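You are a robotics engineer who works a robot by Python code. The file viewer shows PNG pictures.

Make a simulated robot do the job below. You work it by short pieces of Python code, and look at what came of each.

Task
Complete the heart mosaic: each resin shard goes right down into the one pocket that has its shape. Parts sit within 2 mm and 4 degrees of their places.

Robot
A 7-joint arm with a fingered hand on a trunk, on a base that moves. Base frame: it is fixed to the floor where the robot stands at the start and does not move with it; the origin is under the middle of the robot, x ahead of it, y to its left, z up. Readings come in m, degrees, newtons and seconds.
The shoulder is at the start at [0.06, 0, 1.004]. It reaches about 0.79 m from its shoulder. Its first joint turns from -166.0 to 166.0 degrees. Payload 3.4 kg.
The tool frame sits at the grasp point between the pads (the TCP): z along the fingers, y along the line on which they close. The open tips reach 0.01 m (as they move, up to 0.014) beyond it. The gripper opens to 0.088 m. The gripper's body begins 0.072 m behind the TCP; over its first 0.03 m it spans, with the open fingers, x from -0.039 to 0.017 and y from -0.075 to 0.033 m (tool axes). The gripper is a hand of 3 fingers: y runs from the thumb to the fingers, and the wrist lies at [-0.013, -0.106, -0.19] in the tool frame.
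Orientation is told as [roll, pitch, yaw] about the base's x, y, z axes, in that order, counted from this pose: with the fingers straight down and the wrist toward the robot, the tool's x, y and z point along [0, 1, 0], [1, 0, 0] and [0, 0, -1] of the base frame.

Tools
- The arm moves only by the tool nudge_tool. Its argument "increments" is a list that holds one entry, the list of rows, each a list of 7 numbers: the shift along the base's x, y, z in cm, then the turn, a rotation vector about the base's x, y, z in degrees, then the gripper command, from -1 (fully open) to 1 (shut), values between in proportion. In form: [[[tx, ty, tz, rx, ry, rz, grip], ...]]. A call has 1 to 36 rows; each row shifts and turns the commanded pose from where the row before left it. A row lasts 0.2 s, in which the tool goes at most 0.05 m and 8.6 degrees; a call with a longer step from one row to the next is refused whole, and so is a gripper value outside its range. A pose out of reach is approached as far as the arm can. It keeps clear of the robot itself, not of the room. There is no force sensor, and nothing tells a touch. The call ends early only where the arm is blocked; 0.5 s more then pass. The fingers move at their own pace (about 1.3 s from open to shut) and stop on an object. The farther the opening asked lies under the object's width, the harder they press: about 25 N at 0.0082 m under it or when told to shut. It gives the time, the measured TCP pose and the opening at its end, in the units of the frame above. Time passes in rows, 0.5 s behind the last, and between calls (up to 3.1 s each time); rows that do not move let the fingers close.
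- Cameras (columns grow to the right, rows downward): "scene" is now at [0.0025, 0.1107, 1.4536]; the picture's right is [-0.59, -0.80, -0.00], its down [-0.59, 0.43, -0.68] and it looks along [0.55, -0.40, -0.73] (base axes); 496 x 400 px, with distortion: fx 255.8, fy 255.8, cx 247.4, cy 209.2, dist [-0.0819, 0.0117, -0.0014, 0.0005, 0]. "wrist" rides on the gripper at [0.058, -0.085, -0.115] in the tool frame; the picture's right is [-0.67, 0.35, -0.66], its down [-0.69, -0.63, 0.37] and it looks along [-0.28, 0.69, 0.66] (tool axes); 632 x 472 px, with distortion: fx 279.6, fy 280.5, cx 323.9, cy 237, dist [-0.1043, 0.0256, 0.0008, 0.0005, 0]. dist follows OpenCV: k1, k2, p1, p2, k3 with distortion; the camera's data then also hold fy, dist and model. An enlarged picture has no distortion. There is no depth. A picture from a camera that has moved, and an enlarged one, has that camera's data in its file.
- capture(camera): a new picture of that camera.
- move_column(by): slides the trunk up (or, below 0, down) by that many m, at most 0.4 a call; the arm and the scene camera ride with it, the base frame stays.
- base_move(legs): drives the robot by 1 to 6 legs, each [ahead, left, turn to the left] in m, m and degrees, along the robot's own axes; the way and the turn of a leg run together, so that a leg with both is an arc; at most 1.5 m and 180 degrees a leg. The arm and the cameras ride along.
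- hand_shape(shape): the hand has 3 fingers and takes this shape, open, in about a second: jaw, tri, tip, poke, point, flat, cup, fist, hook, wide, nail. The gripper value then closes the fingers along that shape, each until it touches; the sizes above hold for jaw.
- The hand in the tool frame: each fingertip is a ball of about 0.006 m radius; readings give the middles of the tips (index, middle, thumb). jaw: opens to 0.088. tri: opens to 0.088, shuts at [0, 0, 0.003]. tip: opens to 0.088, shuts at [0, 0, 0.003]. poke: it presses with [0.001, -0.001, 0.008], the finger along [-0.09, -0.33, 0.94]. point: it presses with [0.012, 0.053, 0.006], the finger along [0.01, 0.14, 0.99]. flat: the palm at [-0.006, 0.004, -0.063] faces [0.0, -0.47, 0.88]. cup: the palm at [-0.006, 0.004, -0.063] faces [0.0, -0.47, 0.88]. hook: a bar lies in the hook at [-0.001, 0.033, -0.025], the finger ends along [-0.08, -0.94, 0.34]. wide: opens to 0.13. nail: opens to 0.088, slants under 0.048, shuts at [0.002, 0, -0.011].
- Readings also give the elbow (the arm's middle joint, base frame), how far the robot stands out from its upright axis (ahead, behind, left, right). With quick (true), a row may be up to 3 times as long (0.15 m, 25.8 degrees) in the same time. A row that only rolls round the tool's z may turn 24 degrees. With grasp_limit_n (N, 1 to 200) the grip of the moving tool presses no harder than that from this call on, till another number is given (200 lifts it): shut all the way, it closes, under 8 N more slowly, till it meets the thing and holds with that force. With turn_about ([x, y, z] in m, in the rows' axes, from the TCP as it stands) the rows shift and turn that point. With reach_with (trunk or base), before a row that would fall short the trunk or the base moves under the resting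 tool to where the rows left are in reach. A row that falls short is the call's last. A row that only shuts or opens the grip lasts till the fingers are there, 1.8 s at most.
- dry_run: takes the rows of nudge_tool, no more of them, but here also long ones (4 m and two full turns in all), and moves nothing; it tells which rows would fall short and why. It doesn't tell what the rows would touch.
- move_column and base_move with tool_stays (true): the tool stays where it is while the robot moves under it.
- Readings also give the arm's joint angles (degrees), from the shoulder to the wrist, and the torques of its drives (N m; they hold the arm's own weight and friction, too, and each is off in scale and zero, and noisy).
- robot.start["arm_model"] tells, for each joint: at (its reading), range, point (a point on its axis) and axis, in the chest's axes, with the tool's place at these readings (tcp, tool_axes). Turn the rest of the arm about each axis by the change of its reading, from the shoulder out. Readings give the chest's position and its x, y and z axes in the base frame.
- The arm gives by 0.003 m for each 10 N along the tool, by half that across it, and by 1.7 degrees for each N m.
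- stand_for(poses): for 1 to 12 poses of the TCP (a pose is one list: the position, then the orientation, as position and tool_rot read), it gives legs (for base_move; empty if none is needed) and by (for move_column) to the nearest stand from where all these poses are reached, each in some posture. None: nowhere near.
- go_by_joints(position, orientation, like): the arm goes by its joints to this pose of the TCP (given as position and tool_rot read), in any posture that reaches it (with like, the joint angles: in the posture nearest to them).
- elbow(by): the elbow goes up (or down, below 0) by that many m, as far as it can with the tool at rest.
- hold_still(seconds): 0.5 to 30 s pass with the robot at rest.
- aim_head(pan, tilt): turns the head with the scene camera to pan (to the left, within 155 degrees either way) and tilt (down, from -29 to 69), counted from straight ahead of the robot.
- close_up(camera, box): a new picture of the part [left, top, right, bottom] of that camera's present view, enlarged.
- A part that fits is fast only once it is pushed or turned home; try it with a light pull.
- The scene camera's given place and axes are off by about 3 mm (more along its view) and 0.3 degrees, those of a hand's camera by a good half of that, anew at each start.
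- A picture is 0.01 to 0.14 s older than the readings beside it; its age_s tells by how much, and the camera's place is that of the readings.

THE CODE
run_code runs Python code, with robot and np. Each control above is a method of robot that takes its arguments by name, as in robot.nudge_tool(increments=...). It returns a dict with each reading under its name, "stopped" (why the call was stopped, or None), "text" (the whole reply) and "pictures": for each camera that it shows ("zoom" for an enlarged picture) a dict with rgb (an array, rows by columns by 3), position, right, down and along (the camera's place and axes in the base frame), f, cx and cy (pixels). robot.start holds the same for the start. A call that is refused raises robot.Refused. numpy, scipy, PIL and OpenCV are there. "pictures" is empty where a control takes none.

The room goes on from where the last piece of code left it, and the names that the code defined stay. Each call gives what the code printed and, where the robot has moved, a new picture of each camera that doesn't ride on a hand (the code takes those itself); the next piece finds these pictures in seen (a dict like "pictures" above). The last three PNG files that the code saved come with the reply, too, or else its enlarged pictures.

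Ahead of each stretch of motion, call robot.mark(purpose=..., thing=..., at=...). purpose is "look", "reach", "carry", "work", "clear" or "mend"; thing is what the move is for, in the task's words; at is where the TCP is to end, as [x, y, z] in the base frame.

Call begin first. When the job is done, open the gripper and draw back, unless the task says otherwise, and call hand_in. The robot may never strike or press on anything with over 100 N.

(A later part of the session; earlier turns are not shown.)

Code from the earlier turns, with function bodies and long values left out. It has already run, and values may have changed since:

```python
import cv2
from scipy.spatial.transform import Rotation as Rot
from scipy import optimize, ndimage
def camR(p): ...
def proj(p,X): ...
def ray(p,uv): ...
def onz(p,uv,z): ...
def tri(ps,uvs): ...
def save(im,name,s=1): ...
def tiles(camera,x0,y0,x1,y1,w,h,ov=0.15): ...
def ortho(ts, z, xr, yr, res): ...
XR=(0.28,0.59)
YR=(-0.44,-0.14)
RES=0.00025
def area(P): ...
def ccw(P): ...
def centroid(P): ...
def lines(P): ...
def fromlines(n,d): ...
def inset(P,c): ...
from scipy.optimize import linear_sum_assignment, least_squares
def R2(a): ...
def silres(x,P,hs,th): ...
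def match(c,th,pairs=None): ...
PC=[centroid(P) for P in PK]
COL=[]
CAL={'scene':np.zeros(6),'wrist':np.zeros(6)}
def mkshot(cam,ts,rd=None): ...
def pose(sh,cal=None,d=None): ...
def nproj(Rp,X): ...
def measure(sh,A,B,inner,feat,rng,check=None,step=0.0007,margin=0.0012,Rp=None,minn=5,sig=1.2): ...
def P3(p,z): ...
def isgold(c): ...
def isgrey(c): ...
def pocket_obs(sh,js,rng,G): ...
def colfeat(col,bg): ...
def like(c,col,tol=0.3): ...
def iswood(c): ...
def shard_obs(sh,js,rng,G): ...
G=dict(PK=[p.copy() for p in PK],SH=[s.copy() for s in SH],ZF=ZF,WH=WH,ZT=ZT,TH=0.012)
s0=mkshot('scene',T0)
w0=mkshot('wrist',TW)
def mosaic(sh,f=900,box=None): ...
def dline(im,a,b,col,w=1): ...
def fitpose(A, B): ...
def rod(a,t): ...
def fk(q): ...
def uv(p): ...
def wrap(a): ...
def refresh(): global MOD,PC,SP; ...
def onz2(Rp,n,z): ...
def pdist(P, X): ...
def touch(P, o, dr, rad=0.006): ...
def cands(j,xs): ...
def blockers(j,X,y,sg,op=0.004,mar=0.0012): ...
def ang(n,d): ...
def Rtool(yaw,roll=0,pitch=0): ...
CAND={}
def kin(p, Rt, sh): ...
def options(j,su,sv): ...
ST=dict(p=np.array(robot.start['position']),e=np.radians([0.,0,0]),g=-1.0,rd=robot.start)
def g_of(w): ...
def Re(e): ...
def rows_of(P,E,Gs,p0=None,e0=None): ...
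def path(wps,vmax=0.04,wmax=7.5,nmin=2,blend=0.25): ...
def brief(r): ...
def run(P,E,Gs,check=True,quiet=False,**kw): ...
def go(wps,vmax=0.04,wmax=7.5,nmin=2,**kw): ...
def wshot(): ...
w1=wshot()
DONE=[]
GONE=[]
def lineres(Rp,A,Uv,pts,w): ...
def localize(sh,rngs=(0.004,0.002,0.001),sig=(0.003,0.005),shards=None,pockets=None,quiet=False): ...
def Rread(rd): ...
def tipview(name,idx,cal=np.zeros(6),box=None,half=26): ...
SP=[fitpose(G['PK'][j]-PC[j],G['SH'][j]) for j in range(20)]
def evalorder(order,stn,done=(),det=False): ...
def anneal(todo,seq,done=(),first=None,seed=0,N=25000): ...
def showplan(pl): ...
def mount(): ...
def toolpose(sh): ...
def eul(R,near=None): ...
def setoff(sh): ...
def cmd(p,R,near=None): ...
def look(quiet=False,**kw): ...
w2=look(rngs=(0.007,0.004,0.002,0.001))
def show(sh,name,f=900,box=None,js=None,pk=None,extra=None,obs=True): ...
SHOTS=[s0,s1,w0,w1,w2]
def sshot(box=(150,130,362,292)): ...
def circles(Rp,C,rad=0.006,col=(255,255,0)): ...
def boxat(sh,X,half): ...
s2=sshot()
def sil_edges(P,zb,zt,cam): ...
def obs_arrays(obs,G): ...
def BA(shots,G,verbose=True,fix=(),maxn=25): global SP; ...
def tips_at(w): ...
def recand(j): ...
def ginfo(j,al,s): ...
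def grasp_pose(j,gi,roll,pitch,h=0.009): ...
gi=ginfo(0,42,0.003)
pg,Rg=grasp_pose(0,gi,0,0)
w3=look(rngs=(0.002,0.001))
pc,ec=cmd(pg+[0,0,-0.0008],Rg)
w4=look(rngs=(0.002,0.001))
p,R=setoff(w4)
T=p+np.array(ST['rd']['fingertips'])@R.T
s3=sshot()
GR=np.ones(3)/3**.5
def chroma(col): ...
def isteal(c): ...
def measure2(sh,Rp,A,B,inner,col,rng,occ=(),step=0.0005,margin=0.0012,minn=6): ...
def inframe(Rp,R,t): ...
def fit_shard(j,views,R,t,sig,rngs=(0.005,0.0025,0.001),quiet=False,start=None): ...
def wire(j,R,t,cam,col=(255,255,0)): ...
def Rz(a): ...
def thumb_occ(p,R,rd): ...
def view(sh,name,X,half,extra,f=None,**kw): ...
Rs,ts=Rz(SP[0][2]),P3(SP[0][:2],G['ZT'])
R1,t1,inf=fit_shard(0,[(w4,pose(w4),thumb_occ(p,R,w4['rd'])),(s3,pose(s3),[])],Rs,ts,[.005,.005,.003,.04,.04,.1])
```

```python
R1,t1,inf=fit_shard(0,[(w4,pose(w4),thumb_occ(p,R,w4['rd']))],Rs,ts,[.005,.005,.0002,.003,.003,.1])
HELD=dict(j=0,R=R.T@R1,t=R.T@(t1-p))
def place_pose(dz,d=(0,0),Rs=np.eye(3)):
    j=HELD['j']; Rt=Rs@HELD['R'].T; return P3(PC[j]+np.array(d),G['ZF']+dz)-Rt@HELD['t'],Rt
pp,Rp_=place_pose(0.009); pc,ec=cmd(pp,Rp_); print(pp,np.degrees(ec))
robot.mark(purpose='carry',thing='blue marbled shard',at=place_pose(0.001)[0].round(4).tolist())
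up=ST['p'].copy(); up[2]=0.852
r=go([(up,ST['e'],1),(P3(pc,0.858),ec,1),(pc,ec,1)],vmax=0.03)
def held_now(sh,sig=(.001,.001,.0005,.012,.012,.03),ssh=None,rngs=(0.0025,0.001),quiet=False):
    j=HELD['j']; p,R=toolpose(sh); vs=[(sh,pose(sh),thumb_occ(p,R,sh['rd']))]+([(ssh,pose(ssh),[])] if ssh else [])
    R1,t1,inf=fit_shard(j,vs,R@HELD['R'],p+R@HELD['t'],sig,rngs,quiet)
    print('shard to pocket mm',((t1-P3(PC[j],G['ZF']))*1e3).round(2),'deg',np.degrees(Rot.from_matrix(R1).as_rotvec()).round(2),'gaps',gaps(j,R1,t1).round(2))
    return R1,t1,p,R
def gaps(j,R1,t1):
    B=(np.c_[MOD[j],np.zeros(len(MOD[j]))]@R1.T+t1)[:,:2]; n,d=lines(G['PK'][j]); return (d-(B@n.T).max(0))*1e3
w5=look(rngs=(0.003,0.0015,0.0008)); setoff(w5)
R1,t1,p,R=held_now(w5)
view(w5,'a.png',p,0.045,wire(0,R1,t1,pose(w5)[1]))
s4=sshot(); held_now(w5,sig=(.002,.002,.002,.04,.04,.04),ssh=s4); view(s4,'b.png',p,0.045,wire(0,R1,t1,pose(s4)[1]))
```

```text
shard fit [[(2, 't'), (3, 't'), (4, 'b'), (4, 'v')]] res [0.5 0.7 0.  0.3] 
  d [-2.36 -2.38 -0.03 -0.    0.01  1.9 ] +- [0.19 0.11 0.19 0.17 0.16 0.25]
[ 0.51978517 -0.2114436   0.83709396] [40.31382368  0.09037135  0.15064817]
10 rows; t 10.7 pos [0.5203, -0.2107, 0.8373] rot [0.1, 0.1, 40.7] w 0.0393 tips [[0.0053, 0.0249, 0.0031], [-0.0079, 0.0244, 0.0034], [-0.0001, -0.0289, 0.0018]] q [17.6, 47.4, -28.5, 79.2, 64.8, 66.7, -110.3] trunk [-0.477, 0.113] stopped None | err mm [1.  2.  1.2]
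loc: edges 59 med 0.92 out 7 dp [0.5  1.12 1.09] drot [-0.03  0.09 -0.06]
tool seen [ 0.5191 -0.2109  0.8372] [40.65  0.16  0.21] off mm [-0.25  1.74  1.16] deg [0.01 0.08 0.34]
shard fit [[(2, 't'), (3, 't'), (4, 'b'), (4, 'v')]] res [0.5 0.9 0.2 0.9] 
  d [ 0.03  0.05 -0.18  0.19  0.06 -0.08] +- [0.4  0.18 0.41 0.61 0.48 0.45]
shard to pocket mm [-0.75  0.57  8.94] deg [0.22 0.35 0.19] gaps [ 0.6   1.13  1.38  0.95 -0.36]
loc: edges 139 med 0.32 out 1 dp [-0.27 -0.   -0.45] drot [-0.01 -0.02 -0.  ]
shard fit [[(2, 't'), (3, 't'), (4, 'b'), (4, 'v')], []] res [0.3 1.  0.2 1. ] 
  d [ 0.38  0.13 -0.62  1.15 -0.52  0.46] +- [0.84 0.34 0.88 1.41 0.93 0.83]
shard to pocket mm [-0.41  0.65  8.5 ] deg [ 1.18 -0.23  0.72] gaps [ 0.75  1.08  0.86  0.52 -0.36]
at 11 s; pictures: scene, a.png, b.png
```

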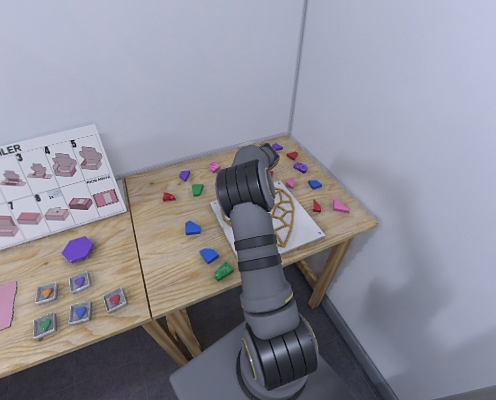

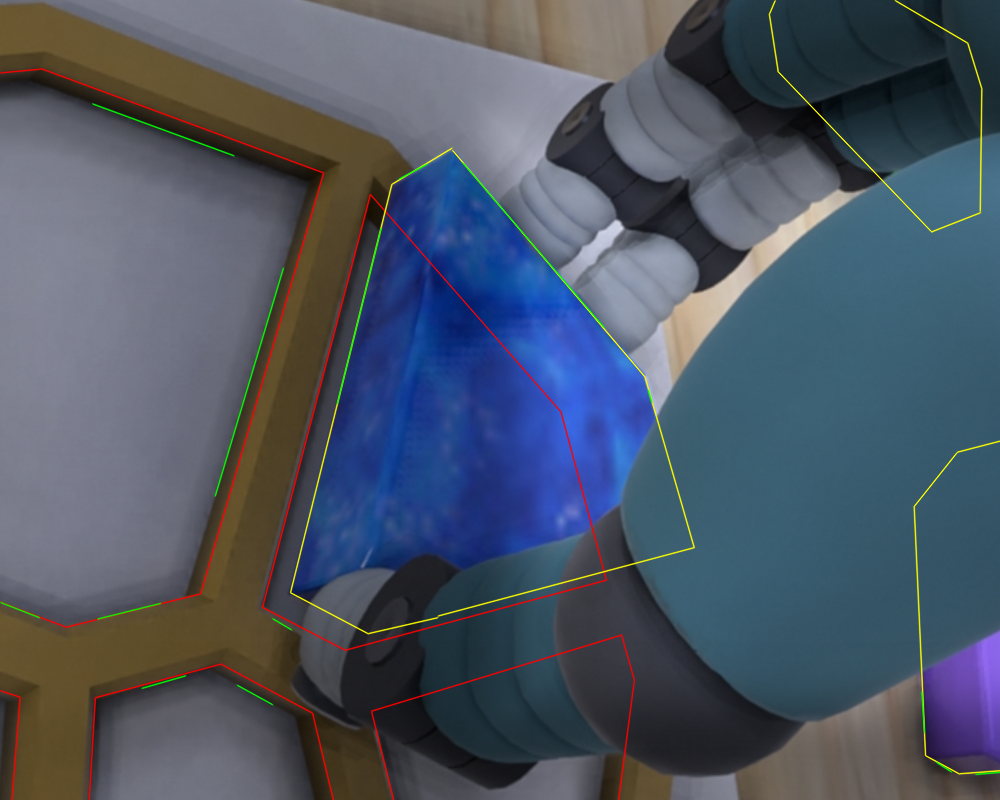

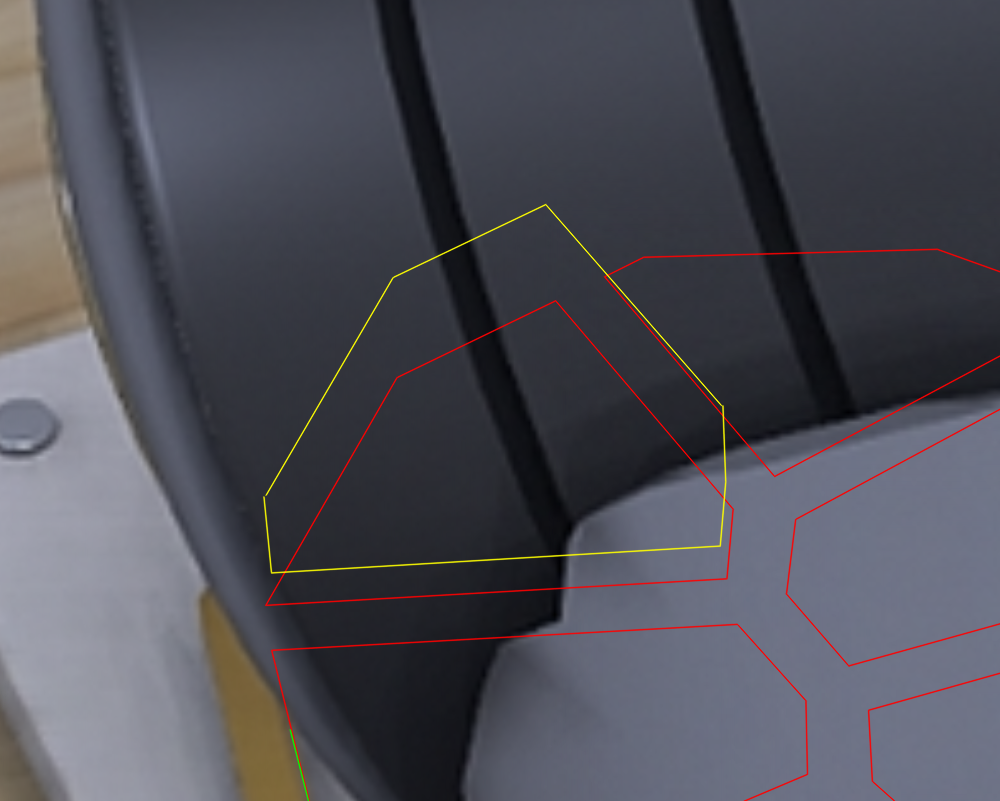

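```python
def zoomat(X,half=20,name='a.png',gamma=0.7,sh=None,extra=(),cam='wrist',s=1.6):
    Rp=pose(sh); n=nproj(Rp,X)
    fp=dict(position=np.zeros(3),right=[1,0,0],down=[0,1,0],along=[0,0,1],**(dict(f=279.6,fy=280.5,cx=323.9,cy=237.,dist=[-0.1043,0.0256,0.0008,0.0005,0]) if cam=='wrist' else dict(f=255.8,cx=247.4,cy=209.2,dist=[-0.0819,0.0117,-0.0014,0.0005,0])))
    c=proj(fp,np.r_[n,1]); z=robot.close_up(camera=cam,box=[int(c[0]-half*4/3),int(c[1]-half),int(c[0]+half*4/3),int(c[1]+half)])['pictures']['zoom']
    im=cv2.resize(np.clip((z['rgb']/255.)**gamma*255,0,255).astype(np.uint8),None,fx=s,fy=s,interpolation=cv2.INTER_CUBIC)
    for A,B,col in extra:
        q=(nproj(Rp,np.array([A,B]))*z['f']+[z['cx'],z['cy']]+.5)*s-.5
        for u in np.arange(0,1,0.1): dline(im,q[0]+(q[1]-q[0])*u,q[0]+(q[1]-q[0])*(u+0.04),col)
    save(im,name)
def pkwire(js):
    return [(P3(G['PK'][j][i-1],z),P3(G['PK'][j][i],z),c) for j in js for i in range(len(G['PK'][j])) for z,c in ((G['ZF'],(0,0,255)),(G['ZF']+G['WH'],(255,0,0)))]
SHOTS+=[w3,w5]; w3['sig']=w5['sig']=(0.001,0.0015)
O_,r_=BA(SHOTS,G)
print(G['PK'][4].round(4))
k=np.argmax(G['PK'][4][:,0]); zoomat(P3(G['PK'][4][k],G['ZF']),34,'a.png',sh=w5,extra=pkwire([0,4]))
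k=np.argmin(np.linalg.norm(G['PK'][4]-PC[5],axis=1)); zoomat(P3(G['PK'][4][k],G['ZF']),40,'b.png',sh=w5,extra=pkwire([0,4,5,8]))
```

```text
it 7 scene [ 3.89  1.8  -0.05 -0.05 -0.34 -0.22] wrist [ 0.19 -0.11  0.48 -0.02 -0.1  -0.22] +- [0.39 0.38 0.56 0.08 0.05 0.07]
ZF WH ZT TH CL BV [815.56   3.41 802.7   12.3    0.67   0.18] +- [0.79 0.05 0.81 0.04 0.02 0.02] size 0.20654
0 scene 238 med 0.36 out 8 [ 0.18  0.16  0.1  -0.01 -0.   -0.01]
1 scene 128 med 0.34 out 3 [ 0.12 -0.2  -0.27  0.02 -0.01  0.01]
2 wrist 205 med 0.59 out 9 [-0.54  0.78  0.56 -0.   -0.03 -0.01]
3 wrist 167 med 0.5 out 6 [ 0.88  0.43  0.44 -0.05 -0.06  0.01]
4 wrist 26 med 0.33 out 0 [ 0.38 -0.24  0.66 -0.03  0.01  0.05]
5 scene 187 med 0.36 out 7 [ 0.13  0.24  0.17 -0.01 -0.   -0.01]
6 wrist 23 med 0.43 out 0 [-0.15 -1.03 -0.59  0.02  0.04 -0.1 ]
7 wrist 59 med 0.56 out 6 [ 0.58 -0.64  0.28  0.05  0.02 -0.01]
[[ 0.4843 -0.1641]
 [ 0.4721 -0.1653]
 [ 0.466  -0.2151]
 [ 0.4749 -0.2214]
 [ 0.489  -0.222 ]
 [ 0.517  -0.178 ]]
at 11 s; pictures: a.png, b.png
```

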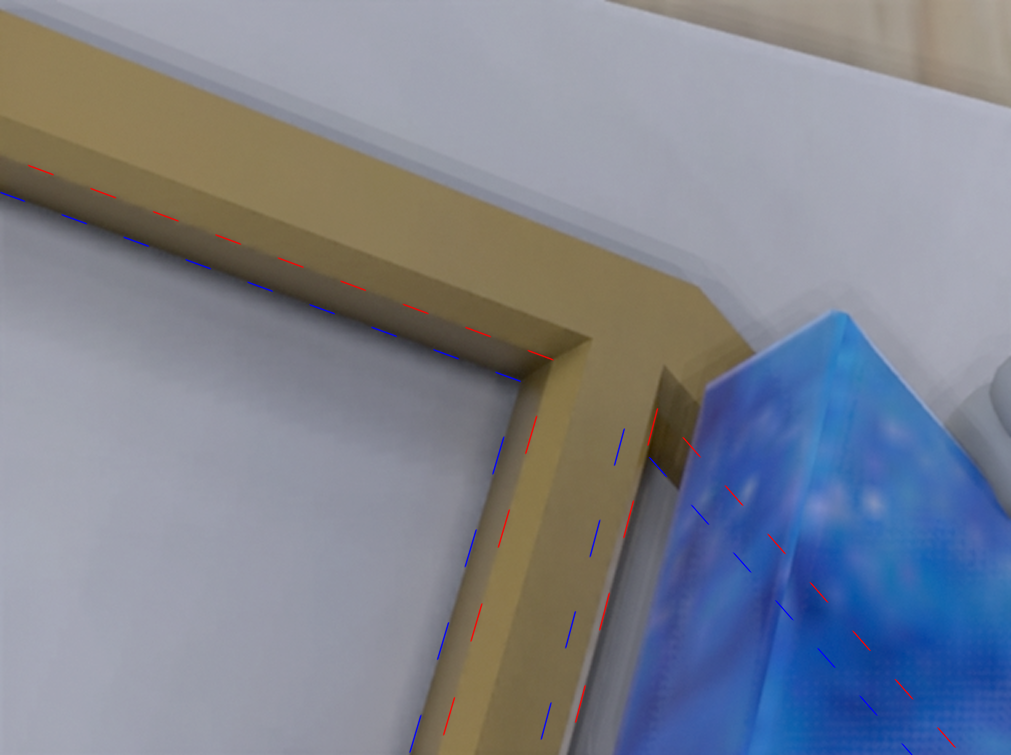

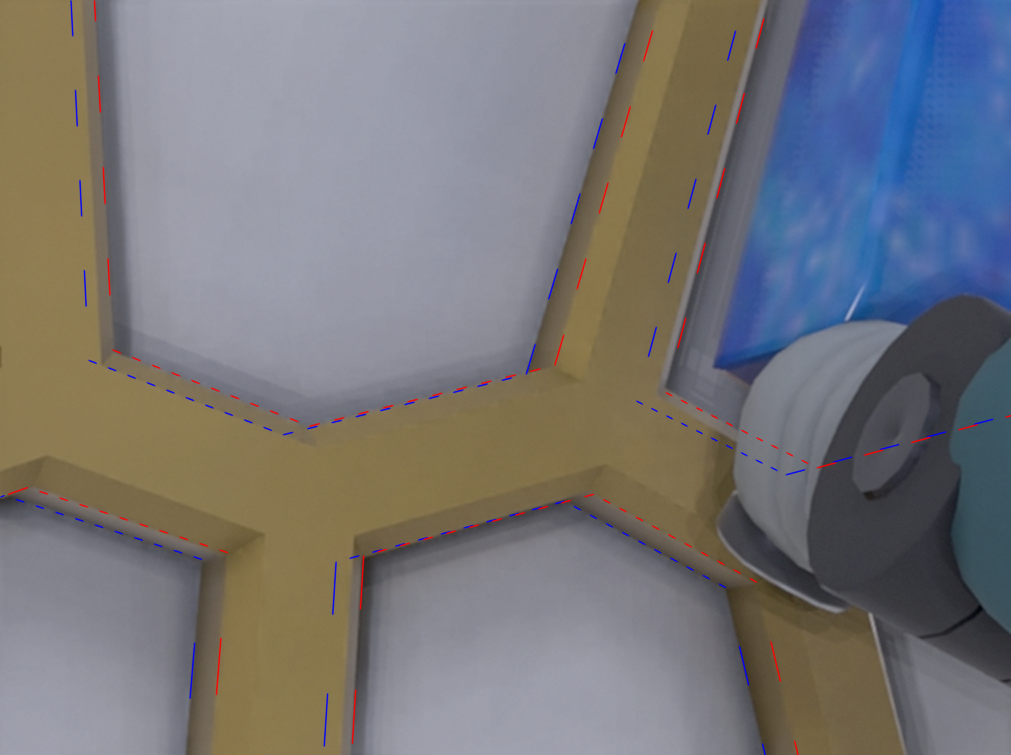

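```python
def zinfo(X,half,sh):
    n=nproj(pose(sh),X); fp=dict(position=np.zeros(3),right=[1,0,0],down=[0,1,0],along=[0,0,1],f=279.6,fy=280.5,cx=323.9,cy=237.,dist=[-0.1043,0.0256,0.0008,0.0005,0])
    c=proj(fp,np.r_[n,1]); return robot.close_up(camera='wrist',box=[int(c[0]-half*4/3),int(c[1]-half),int(c[0]+half*4/3),int(c[1]+half)])['pictures']['zoom']
za=zinfo(P3(G['PK'][4][5],G['ZF']),34,w5); zb=zinfo(P3(G['PK'][4][k],G['ZF']),40,w5)
def nn_(z,q): return ((np.array(q,float)+.5)/1.6-.5-[z['cx'],z['cy']])/z['f']
Rp=pose(w5); A_=[];b_=[]
for z,qs,jj in ((za,[(0,115),(591,337)],4),(za,[(591,337),(470,755)],4),(zb,[(356,537),(605,465)],5),(zb,[(48,456),(263,535)],8),(zb,[(100,362),(80,0)],4)):
    X0=onz2(Rp,nn_(z,qs),G['ZF']+0.004)[:,:2].mean(0); X1=onz2(Rp,nn_(z,qs),G['ZF']+0.005)[:,:2].mean(0); n,d=lines(G['PK'][jj]); e=np.argmax(n@X0-d)
    a0,a1=n[e]@X0-d[e],n[e]@X1-d[e]; A_.append([1,-(a1-a0)/0.001]); b_.append(a0)
sol=np.linalg.lstsq(np.array(A_),np.array(b_),rcond=None)[0]; print('chamfer width, wall top',sol[0]*1e3,4+sol[1]*1e3,(np.array(A_)@sol-b_)*1e3)
localize(w5,(0.0008,),sig=(0.003,0.003)); setoff(w5); R1,t1,p,R=held_now(w5); HELD.update(R=R.T@R1,t=R.T@(t1-p))
pp,Rp_=place_pose(0.0028); pc,ec=cmd(pp,Rp_)
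r=run([P3(pc,pc[2]+0.004),pc,pc],[ec]*3,[1]*3)
w6=look(rngs=(0.002,0.0008)); setoff(w6); R1,t1,p,R=held_now(w6)
view(w6,'a.png',p,0.045,wire(0,R1,t1,pose(w6)[1]))
```

```text
chamfer width, wall top 1.1561125684454898 4.952687035822763 [-0.08722039  0.06531735  0.00840089  0.05132524 -0.03782308]
loc: edges 58 med 0.66 out 4 dp [0.63 0.51 0.46] drot [-0.03  0.04 -0.03]
tool seen [ 0.5193 -0.2115  0.8367] [40.67  0.13  0.17] off mm [-0.02  1.17  0.61] deg [0.02 0.04 0.36]
shard fit [[(2, 't'), (3, 't'), (4, 'b'), (4, 'v')]] res [0.6 1.1 0.2 1.1] 
  d [-0.01 -0.14 -0.24  0.3   0.17 -0.09] +- [0.4  0.18 0.41 0.61 0.48 0.46]
shard to pocket mm [-0.96  0.5   9.15] deg [0.32 0.41 0.2 ] gaps [ 0.41  1.04  1.58  1.15 -0.51]
3 rows; t 11.5 pos [0.5221, -0.2108, 0.8314] rot [-0.4, 0.0, 40.1] w 0.0391 tips [[0.0053, 0.0249, 0.0031], [-0.0091, 0.0233, 0.0031], [-0.0001, -0.0289, 0.0018]] q [17.6, 47.8, -28.1, 79.5, 65.6, 65.5, -110.9] trunk [-0.477, 0.113] stopped None | err mm [1.9 2.3 1.7]
loc: edges 56 med 0.61 out 3 dp [-0.13 -0.71  0.93] drot [ 0.02  0.06 -0.16]
tool seen [ 0.5215 -0.2119  0.8314] [40.12 -0.37  0.02] off mm [1.31 1.22 1.68] deg [0.06 0.01 0.  ]
shard fit [[(2, 't'), (3, 't'), (4, 'b'), (4, 'v')]] res [0.7 0.6 1.6 0.5] 
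  d [ 0.26  0.33 -0.25  0.09  0.13 -0.14] +- [0.4  0.18 0.41 0.62 0.5  0.5 ]
shard to pocket mm [1.58 0.37 3.63] deg [ 0.14  0.1  -0.5 ] gaps [ 1.98  0.97 -0.92 -1.09  1.6 ]
at 12 s; pictures: scene, a.png
```

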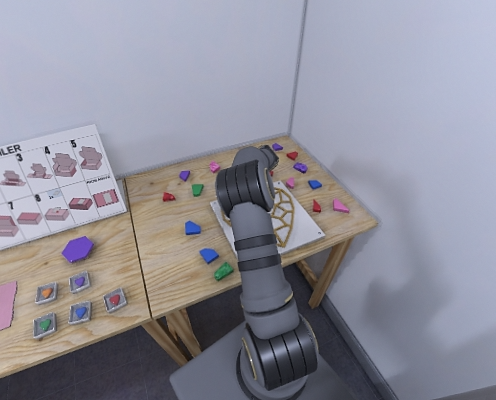

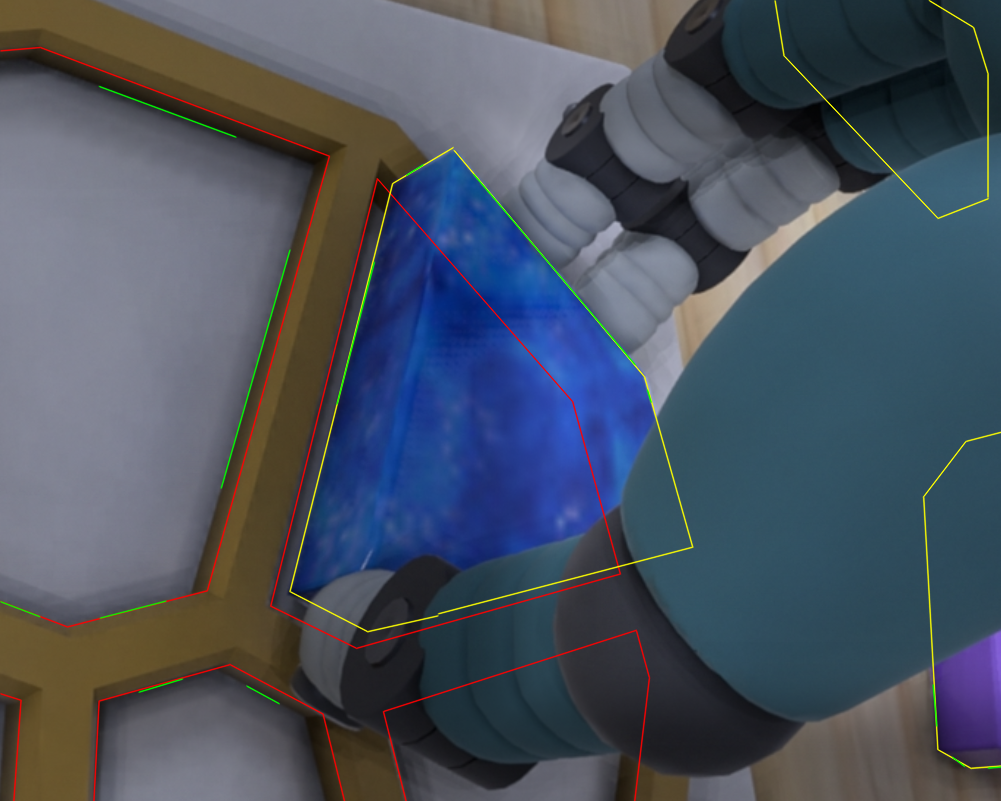

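```python
G['CW']=0.00116; G['WT']=0.00495
localize(w4,(0.001,),sig=(0.003,0.003),shards=[j for j in range(1,20)]); p,R=toolpose(w4)
R1,t1,inf=fit_shard(0,[(w4,pose(w4),thumb_occ(p,R,w4['rd']))],Rz(SP[0][2]),P3(SP[0][:2],G['ZT']),[.005,.005,.0001,.002,.002,.1])
HELD=dict(j=0,R=R.T@R1,t=R.T@(t1-p))
R1,t1,p,R=held_now(w6,sig=(.001,.001,.0002,.004,.004,.03))
pp,Rp_=place_pose(0.0025); pc,ec=cmd(pp,Rp_); print('step',((pc-ST['p'])*1e3).round(2))
r=run([pc,pc],[ec]*2,[1]*2)
w7=look(rngs=(0.002,0.0008)); setoff(w7); R1,t1,p,R=held_now(w7,sig=(.001,.001,.0002,.004,.004,.03))
view(w7,'a.png',p,0.045,wire(0,R1,t1,pose(w7)[1]))
```

```text
loc: edges 18 med 0.36 out 0 dp [0.04 0.64 0.89] drot [ 0.04  0.1  -0.03]
shard fit [[(2, 't'), (3, 't'), (4, 'b'), (4, 'v')]] res [0.6 0.6 0.2 0.2] 
  d [-2.4  -2.43 -0.01  0.    0.01  1.95] +- [0.12 0.09 0.1  0.11 0.11 0.24]
shard fit [[(2, 't'), (3, 't'), (4, 'b'), (4, 'v')]] res [1.1 0.4 1.7 0.5] 
  d [-0.03  0.18 -0.08  0.04  0.07 -0.48] +- [0.2  0.12 0.19 0.22 0.22 0.35]
shard to pocket mm [1.42 0.32 3.82] deg [-0.2  -0.11 -0.75] gaps [ 1.86  0.81 -0.77 -1.04  1.4 ]
step [-1.42 -0.21 -1.37]
2 rows; t 12.0 pos [0.522, -0.2109, 0.8302] rot [-0.3, 0.0, 40.3] w 0.0390 tips [[0.0053, 0.0242, 0.0038], [-0.0091, 0.0233, 0.0031], [-0.0001, -0.0289, 0.0018]] q [17.7, 47.9, -28.0, 79.6, 65.6, 65.4, -111.0] trunk [-0.477, 0.113] stopped None | err mm [3.2 2.4 1.9]
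loc: edges 56 med 0.66 out 3 dp [ 0.13 -0.78 -0.29] drot [-0.   -0.    0.01]
tool seen [ 0.521  -0.2118  0.8306] [40.17 -0.36  0.01] off mm [2.28 1.56 2.24] deg [-0.17 -0.17 -0.22]
shard fit [[(2, 't'), (4, 'b'), (4, 'v')]] res [0.7 0.7 0.3] 
  d [-0.05  0.02 -0.07  0.04  0.1   0.09] +- [0.21 0.19 0.19 0.23 0.22 0.62]
shard to pocket mm [0.96 0.29 3.01] deg [-0.19 -0.08 -0.13] gaps [ 1.5   0.98 -0.28 -0.35  1.27]
at 12 s; pictures: scene, a.png
```

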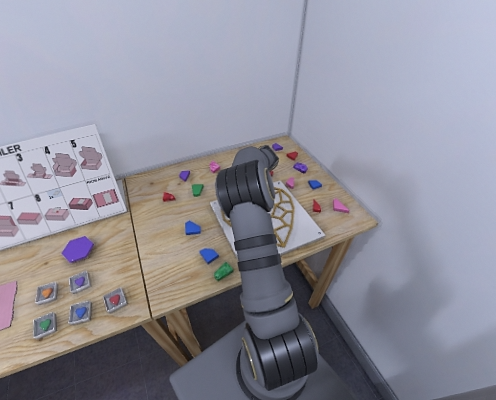

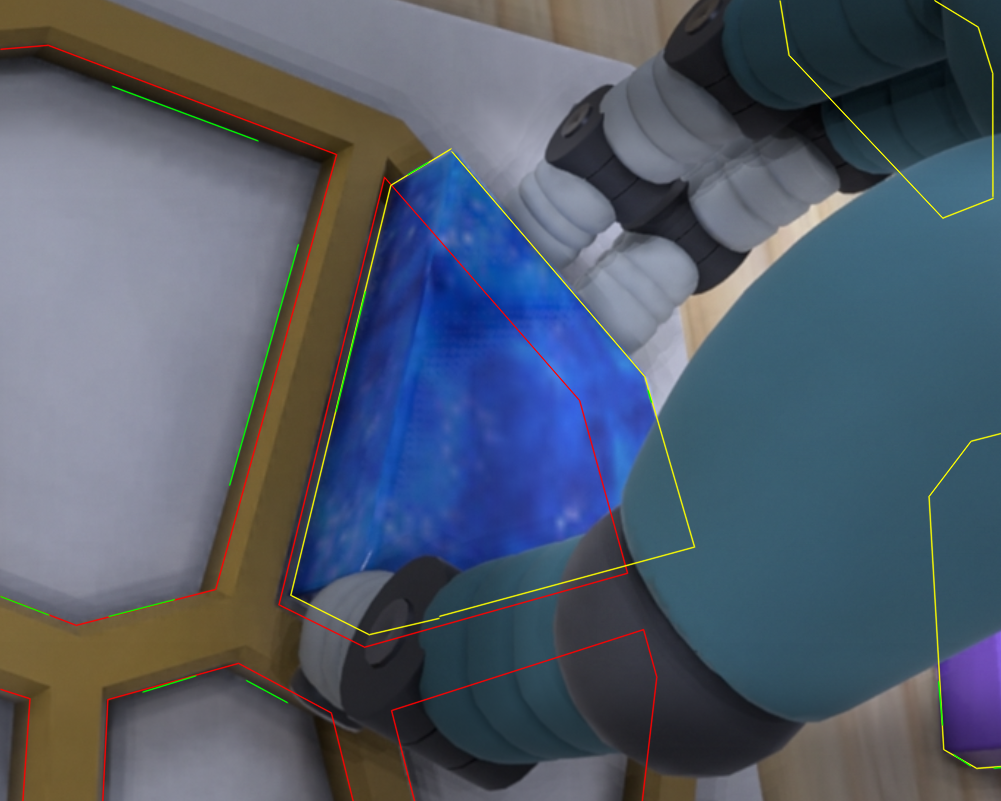

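```python
robot.mark(purpose='clear',thing='blue marbled shard',at=(ST['p']+[0,0,0.025]).round(4).tolist())
p0=ST['p'].copy(); e0=ST['e'].copy(); go_=g_of(0.052)
r=run([p0,p0+[0,0,0.004],p0+[0,0,0.015],p0+[0,0,0.025]],[e0]*4,[go_]*4)
DONE.append(0)
w8=look(rngs=(0.003,0.0015,0.0008)); p,R=setoff(w8)
def check(j,sh,ssh=None,sig=(.001,.001,.002,.04,.04,.03),name='a.png'):
    p,R=toolpose(sh) if sh['cam']=='wrist' else (None,None)
    vs=[(sh,pose(sh),thumb_occ(p,R,sh['rd']) if p is not None else [])]+([(ssh,pose(ssh),[])] if ssh else [])
    R1,t1,inf=fit_shard(j,vs,np.eye(3),P3(PC[j],G['ZF']),sig,(0.003,0.0015,0.0008))
    print('seated? gaps',gaps(j,R1,t1).round(2),'corner heights',(((np.c_[MOD[j],np.zeros(len(MOD[j]))]@R1.T+t1)[:,2]-G['ZF'])*1e3).round(1))
    if name: view(sh,name,P3(PC[j],G['ZF']+0.008),0.04,wire(j,np.eye(3),P3(PC[j],G['ZF']),pose(sh)[1]))
    return R1,t1
check(0,w8)
```

```text
4 rows; t 14.1 pos [0.52, -0.2116, 0.8533] rot [-0.3, 0.0, 40.3] w 0.0534 tips [[0.0056, 0.0308, 0.0036], [-0.0086, 0.0307, 0.0033], [0.0003, -0.0327, 0.0033]] q [17.3, 45.1, -28.8, 79.7, 63.8, 67.1, -109.0] trunk [-0.477, 0.113] stopped None | err mm [ 1.2  1.7 -0. ]
loc: edges 63 med 0.63 out 4 dp [-0.21 -0.15 -0.58] drot [-0.02  0.04 -0.02]
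tool seen [ 0.5186 -0.2124  0.8531] [40.19 -0.37  0.04] off mm [-0.21  0.89 -0.19] deg [-0.19 -0.15 -0.2 ]
shard fit [[(2, 't'), (3, 't'), (4, 'b'), (4, 'v')]] res [0.7 0.5 0.3 0.1] 
  d [ 0.51  0.6   0.64 -0.22 -0.48 -0.13] +- [0.66 0.24 0.81 1.33 0.99 0.71]
seated? gaps [ 1.47  1.26  0.17 -0.15  0.73] corner heights [0.5 0.5 0.9 0.8 0.5]
at 14 s; pictures: scene, a.png
```

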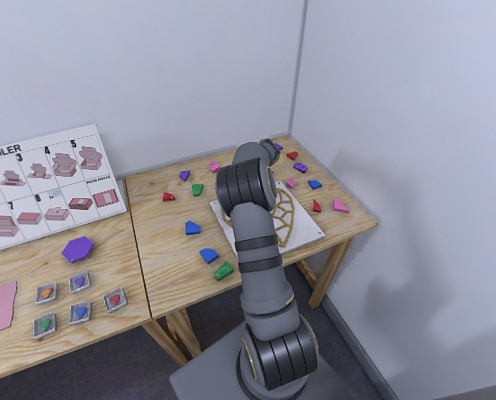

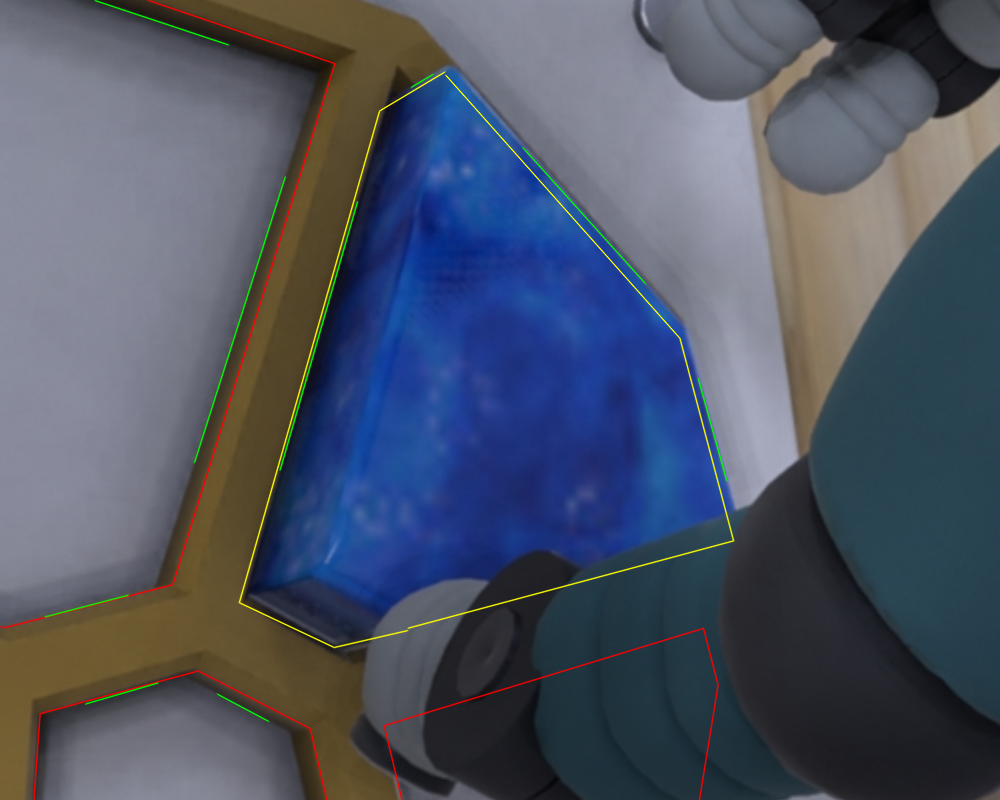

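```python
def near_type(n,d,cam):
    s=n@cam[:2]-d
    if s<=0: return 'b'
    return 'c' if s/(cam[2]-G['ZF']-G['WH'])>G['CW']/(G['WT']-G['WH']) else 't'
def pocket_obs(sh,js,rng,G):
    out=[]; Rp=pose(sh)
    for j in js:
        P=G['PK'][j]; n,d=lines(P); c=centroid(P)
        for i in range(len(P)):
            k=near_type(n[i],d[i],Rp[1]); z=G['ZF']+{'b':0,'t':G['WH'],'c':G['WT']}[k]; o=n[i]*G['CW']*(k=='c')
            m=measure(sh,P3(P[i]+o,z),P3(P[(i+1)%len(P)]+o,z),P3(c,z),lambda p:p[...,2]-0.3*p[...,0],rng,lambda a,b:isgrey(a)&isgold(b),Rp=Rp,margin=0.001)
            if m: out.append(('P',j,i,k,*m))
    return out
def rim_obs(sh,rng):
    out=[]; Rp=pose(sh); P=G['RIM']; n,d=lines(P)
    for i in range(len(P)):
        k='b' if n[i]@Rp[1][:2]>d[i] else 'c'; z=G['ZF']+G['WT']*(k=='c'); a,b=P[i],P[(i+1)%len(P)]
        m=measure(sh,P3(a,z),P3(b,z),P3((a+b)/2-0.01*n[i],z),lambda p:0.3*p[...,0]-p[...,2],rng,lambda a,b:isgold(a)&isgrey(b),Rp=Rp,margin=0.002)
        if m: out.append(('R',0,i,k,*m))
    return out
SEAT={}  # measured outlines of the shards that are in
def seated_obs(sh,js,rng):
    out=[]; Rp=pose(sh)
    for j in js:
        P=SEAT[j]
        for i,k,A,B in sil_edges(P,G['ZF'],G['ZF']+G['TH'],Rp[1]):
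            if k!='t': continue
            m=measure2(sh,Rp,A,B,P3(PC[j],G['ZF']+G['TH']),COL[j],rng,step=0.0007)
            if m: out.append(('D',j,i,k,*m))
    return out
def obs_arrays(obs,G):
    A=[];Uv=[];pts=[];w=[]
    for o in obs:
        P={'P':G['PK'],'S':G['SH'],'R':[G['RIM']],'D':SEAT}[o[0]][o[1]]; i=o[2]; a,b=P[i],P[(i+1)%len(P)]; t=(b-a)/np.linalg.norm(b-a); n=np.array([t[1],-t[0]])
        if o[0] in 'PR':
            z=G['ZF']+{'b':0,'t':G['WH'],'c':G['WT']}[o[3]]
            if o[0]=='P' and o[3]=='c': a=a+n*G['CW']
        else:
            z=G['ZT' if o[0]=='S' else 'ZF']+G['TH']*(o[3]=='t')
            if o[3]=='t': a=a-G['BV']*n
        A.append(P3(a,z)); Uv.append([0,0,1.] if o[3]=='v' else P3(t,0)); pts.append(o[4]); w.append(np.hypot(0.0003*np.sqrt(1+12/o[5]),{'P':5e-5,'R':7e-5,'S':1.5e-4,'D':2.5e-4}[o[0]]/o[6]))
    return np.array(A),np.array(Uv),np.array(pts),np.array(w)
def BA(shots,G,verbose=True,maxn=25):
    x0=[*CAL['scene'],*CAL['wrist'],G['ZF'],G['WH'],G['ZT'],G['TH'],G['CL'],G['BV'],G['CW'],G['WT']]
    sg=[.003,.003,.005,*[.0052]*3,.0004,.0004,.0006,*[.003]*3,1,.01,1,.01,.01,.002,.0001,.0001]; mu=[0]*12+x0[12:18]+[0.00116,0.00495]
    ish=len(x0)
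    for sh in shots:
        x0+=list(sh['d']); s=sh['sig']; sg+=[s[0]]*3+[s[1]]*3; mu+=[0]*6
    polys=G['PK']+[G['RIM']]
    ip=len(x0); cnt=[len(P) for P in polys]; st=np.r_[0,np.cumsum(cnt)]; NE=st[-1]
    pm=np.concatenate([(P+np.roll(P,-1,0))/2 for P in polys]); n=np.concatenate([lines(P)[0] for P in polys]); pa=np.arctan2(n[:,1],n[:,0])
    x0+=[0]*NE+list(pa); mu+=[0]*NE+list(pa); sg+=[1]*NE+[.3]*NE
    iS=len(x0); own=np.repeat(np.arange(21),cnt); prev=np.array([st[own[e]]+(e-st[own[e]]-1)%cnt[own[e]] for e in range(NE)]); own=own.clip(0,19)
    pc=np.array([centroid(P) for P in G['PK']])
    for j in range(20):
        v=list(fitpose(G['PK'][j]-pc[j],G['SH'][j])); x0+=v; mu+=v; sg+=[1,1,1]
    x0=np.array(x0,float);mu=np.array(mu,float);sg=np.array(sg)
    O=[(k,)+o for k,sh in enumerate(shots) for o in sh['obs'] if o[0]!='D']
    k_=np.array([o[0] for o in O]); isS=np.array([o[1]=='S' for o in O]); isP=np.array([o[1]=='P' for o in O]); e_=np.array([st[20 if o[1]=='R' else o[2]]+o[3] for o in O]); ty=np.array([o[4] for o in O])
    pts=np.array([o[5] for o in O]); nn=np.array([o[6] for o in O]); ds=np.array([o[7] for o in O])
    sig=np.array([0.25/shots[k]['ts'][0]['f'] for k in k_])*np.sqrt(1+12/nn); sig=np.hypot(sig,np.where(isS,0.0001,0.00004)/ds)
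    def geo(x):
        a=x[ip+NE:ip+2*NE]; n=np.c_[np.cos(a),np.sin(a)]; d=(n*pm).sum(1)+x[ip:ip+NE]
        q=x[iS:].reshape(20,3)[own]; a2=a+q[:,2]; n2=np.c_[np.cos(a2),np.sin(a2)]; d2=d-(n*pc[own]).sum(1)-x[16]+(n2*q[:,:2]).sum(1)
        return n,d,n2,d2
    def verts(n,d): return np.linalg.solve(np.stack([n[prev],n],1),np.stack([d[prev],d],1)[...,None])[...,0]
    top=ty=='t'; v=ty=='v'; ch=ty=='c'
    def fun(x):
        n,d,n2,d2=geo(x); N=np.where(isS[:,None],n2[e_],n[e_]); D=np.where(isS,d2[e_]-x[17]*top,d[e_]+x[18]*(ch&isP))
        z=np.where(isS,x[14]+x[15]*top,x[12]+x[13]*top+x[19]*ch)
        A=np.c_[N*D[:,None],z]; Uu=np.c_[-N[:,1],N[:,0],0*z]
        A[v,:2]=verts(n2,d2)[e_[v]]; Uu[v]=[0,0,1]
        Rs=[pose(sh,x[0:6] if sh['cam']=='scene' else x[6:12],x[ish+6*k:ish+6*k+6]) for k,sh in enumerate(shots)]
        R=np.array([r[0] for r in Rs])[k_]; p=np.array([r[1] for r in Rs])[k_]
        l=np.einsum('nij,nj->ni',R,np.cross(A-p,Uu)); l/=np.linalg.norm(l[:,:2],axis=1)[:,None]
        return ((np.einsum('nkj,nj->nk',pts,l[:,:2])+l[:,2:3])/sig[:,None]).ravel()
    x=x0.copy()
    for it in range(maxn):
        r=fun(x); J=np.empty((len(r),len(x)))
        for i in range(len(x)):
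            y=x.copy(); y[i]+=1e-7; J[:,i]=(fun(y)-r)/1e-7
        sc=max(2,2.2*np.median(np.abs(r)))*(4 if it<2 else 1); rr=np.repeat(np.abs(r.reshape(-1,2)).max(1),2); w=1/(1+(rr/sc)**2)
        H=J.T@(J*w[:,None])+np.diag(1/sg**2); dx=-np.linalg.solve(H,J.T@(w*r)+(x-mu)/sg**2); x+=dx
        if it>2 and np.abs(dx[:20]).max()<1e-5: break
    sd=np.sqrt(np.diag(np.linalg.inv(H))); r=fun(x).reshape(-1,2)
    CAL['scene']=x[:6].copy(); CAL['wrist']=x[6:12].copy()
    rel={j:fitpose(G['PK'][j]-pc[j],SEAT[j]-pc[j]) for j in SEAT}
    G.update(ZF=x[12],WH=x[13],ZT=x[14],TH=x[15],CL=x[16],BV=x[17],CW=x[18],WT=x[19])
    for k,sh in enumerate(shots): sh['d']=x[ish+6*k:ish+6*k+6].copy()
    n,d,n2,d2=geo(x); V1=verts(n,d); V2=verts(n2,d2)
    G['PK']=[V1[st[j]:st[j+1]] for j in range(20)]; G['SH']=[V2[st[j]:st[j+1]] for j in range(20)]; G['RIM']=V1[st[20]:]
    global SP
    refresh(); SP=[fitpose(G['PK'][j]-PC[j],G['SH'][j]) for j in range(20)]
    for j in SEAT: SEAT[j]=MOD[j]@R2(rel[j][2]).T+rel[j][:2]+PC[j]
    if verbose:
        u=np.r_[[1e3]*3,[57.3]*3]
        print('it',it,'scene',(x[:6]*u).round(2),'wrist',(x[6:12]*u).round(2))
        print('ZF WH ZT TH CL BV CW WT',(x[12:20]*1e3).round(2),'+-',(sd[12:20]*1e3).round(2),'size',np.linalg.norm(PC[2]-PC[18]).round(5))
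        for k,sh in enumerate(shots):
            m=k_==k; print(k,sh['cam'],m.sum(),'med',np.median(np.abs(r[m])).round(2),'out',(np.abs(r[m]).max(1)>4).sum(),(sh['d']*u).round(2))
    return O,r
rp=np.array([(290,75),(447,78),(578,166),(622,260),(700,195),(858,167),(1005,229),(1101,380),(1097,563),(978,768),(715,1008),(424,1178),(226,905),(88,588),(65,356),(140,176)],float)
X=np.c_[XR[1]-rp[:,1]*RES,YR[1]-rp[:,0]*RES,np.full(len(rp),0.805)]
G['RIM']=ccw(onz2(pose(s0),nproj((s0['R'],s0['p']),X),G['ZF']+G['WT'])[:,:2])
SHOTS=[s0,s2,w0,w1,w2,w3,w5,w8]; w8['sig']=(0.001,0.0015)
for rng in (0.0015,0.0008):
    for sh in SHOTS:
        moved=sh is w5 or sh is w8; js=list(range(1 if moved else 0,20))
        sh['obs']=pocket_obs(sh,js,0.0008,G)+shard_obs(sh,js,0.0012,G)+rim_obs(sh,rng)
    O_,r_=BA(SHOTS,G,verbose=rng<0.001)
show(w1,'a.png',700,[-0.7,-0.45,0.25,0.85],js=[],pk=[],extra=[(P3(G['RIM'][i-1],G['ZF']+G['WT']),P3(G['RIM'][i],G['ZF']+G['WT']),(255,0,0)) for i in range(16)])
```

```text
it 7 scene [ 3.66  1.97  0.06 -0.07 -0.34 -0.22] wrist [ 0.18 -0.12  0.47 -0.02 -0.1  -0.22]
ZF WH ZT TH CL BV CW WT [815.78   3.02 802.88  12.31   0.6    0.21   1.29   4.92] +- [0.76 0.05 0.78 0.04 0.02 0.02 0.05 0.05] size 0.2065
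0 scene 255 med 0.32 out 8 [ 0.25  0.05 -0.04  0.   -0.   -0.01]
1 scene 199 med 0.31 out 8 [ 0.16  0.16  0.05 -0.01 -0.01 -0.  ]
2 wrist 224 med 0.42 out 7 [-0.37  0.62  0.5  -0.   -0.02 -0.  ]
3 wrist 184 med 0.45 out 6 [ 0.9   0.36  0.42 -0.06 -0.07  0.02]
4 wrist 26 med 0.29 out 0 [ 0.47 -0.34  0.59 -0.03  0.01  0.05]
5 wrist 24 med 0.35 out 0 [-0.04 -1.13 -0.66  0.03  0.04 -0.09]
6 wrist 64 med 0.37 out 2 [ 0.63 -0.66  0.25  0.04  0.   -0.02]
7 wrist 71 med 0.35 out 0 [-0.49  0.38  0.19  0.01  0.   -0.01]
at 14 s; pictures: a.png
```

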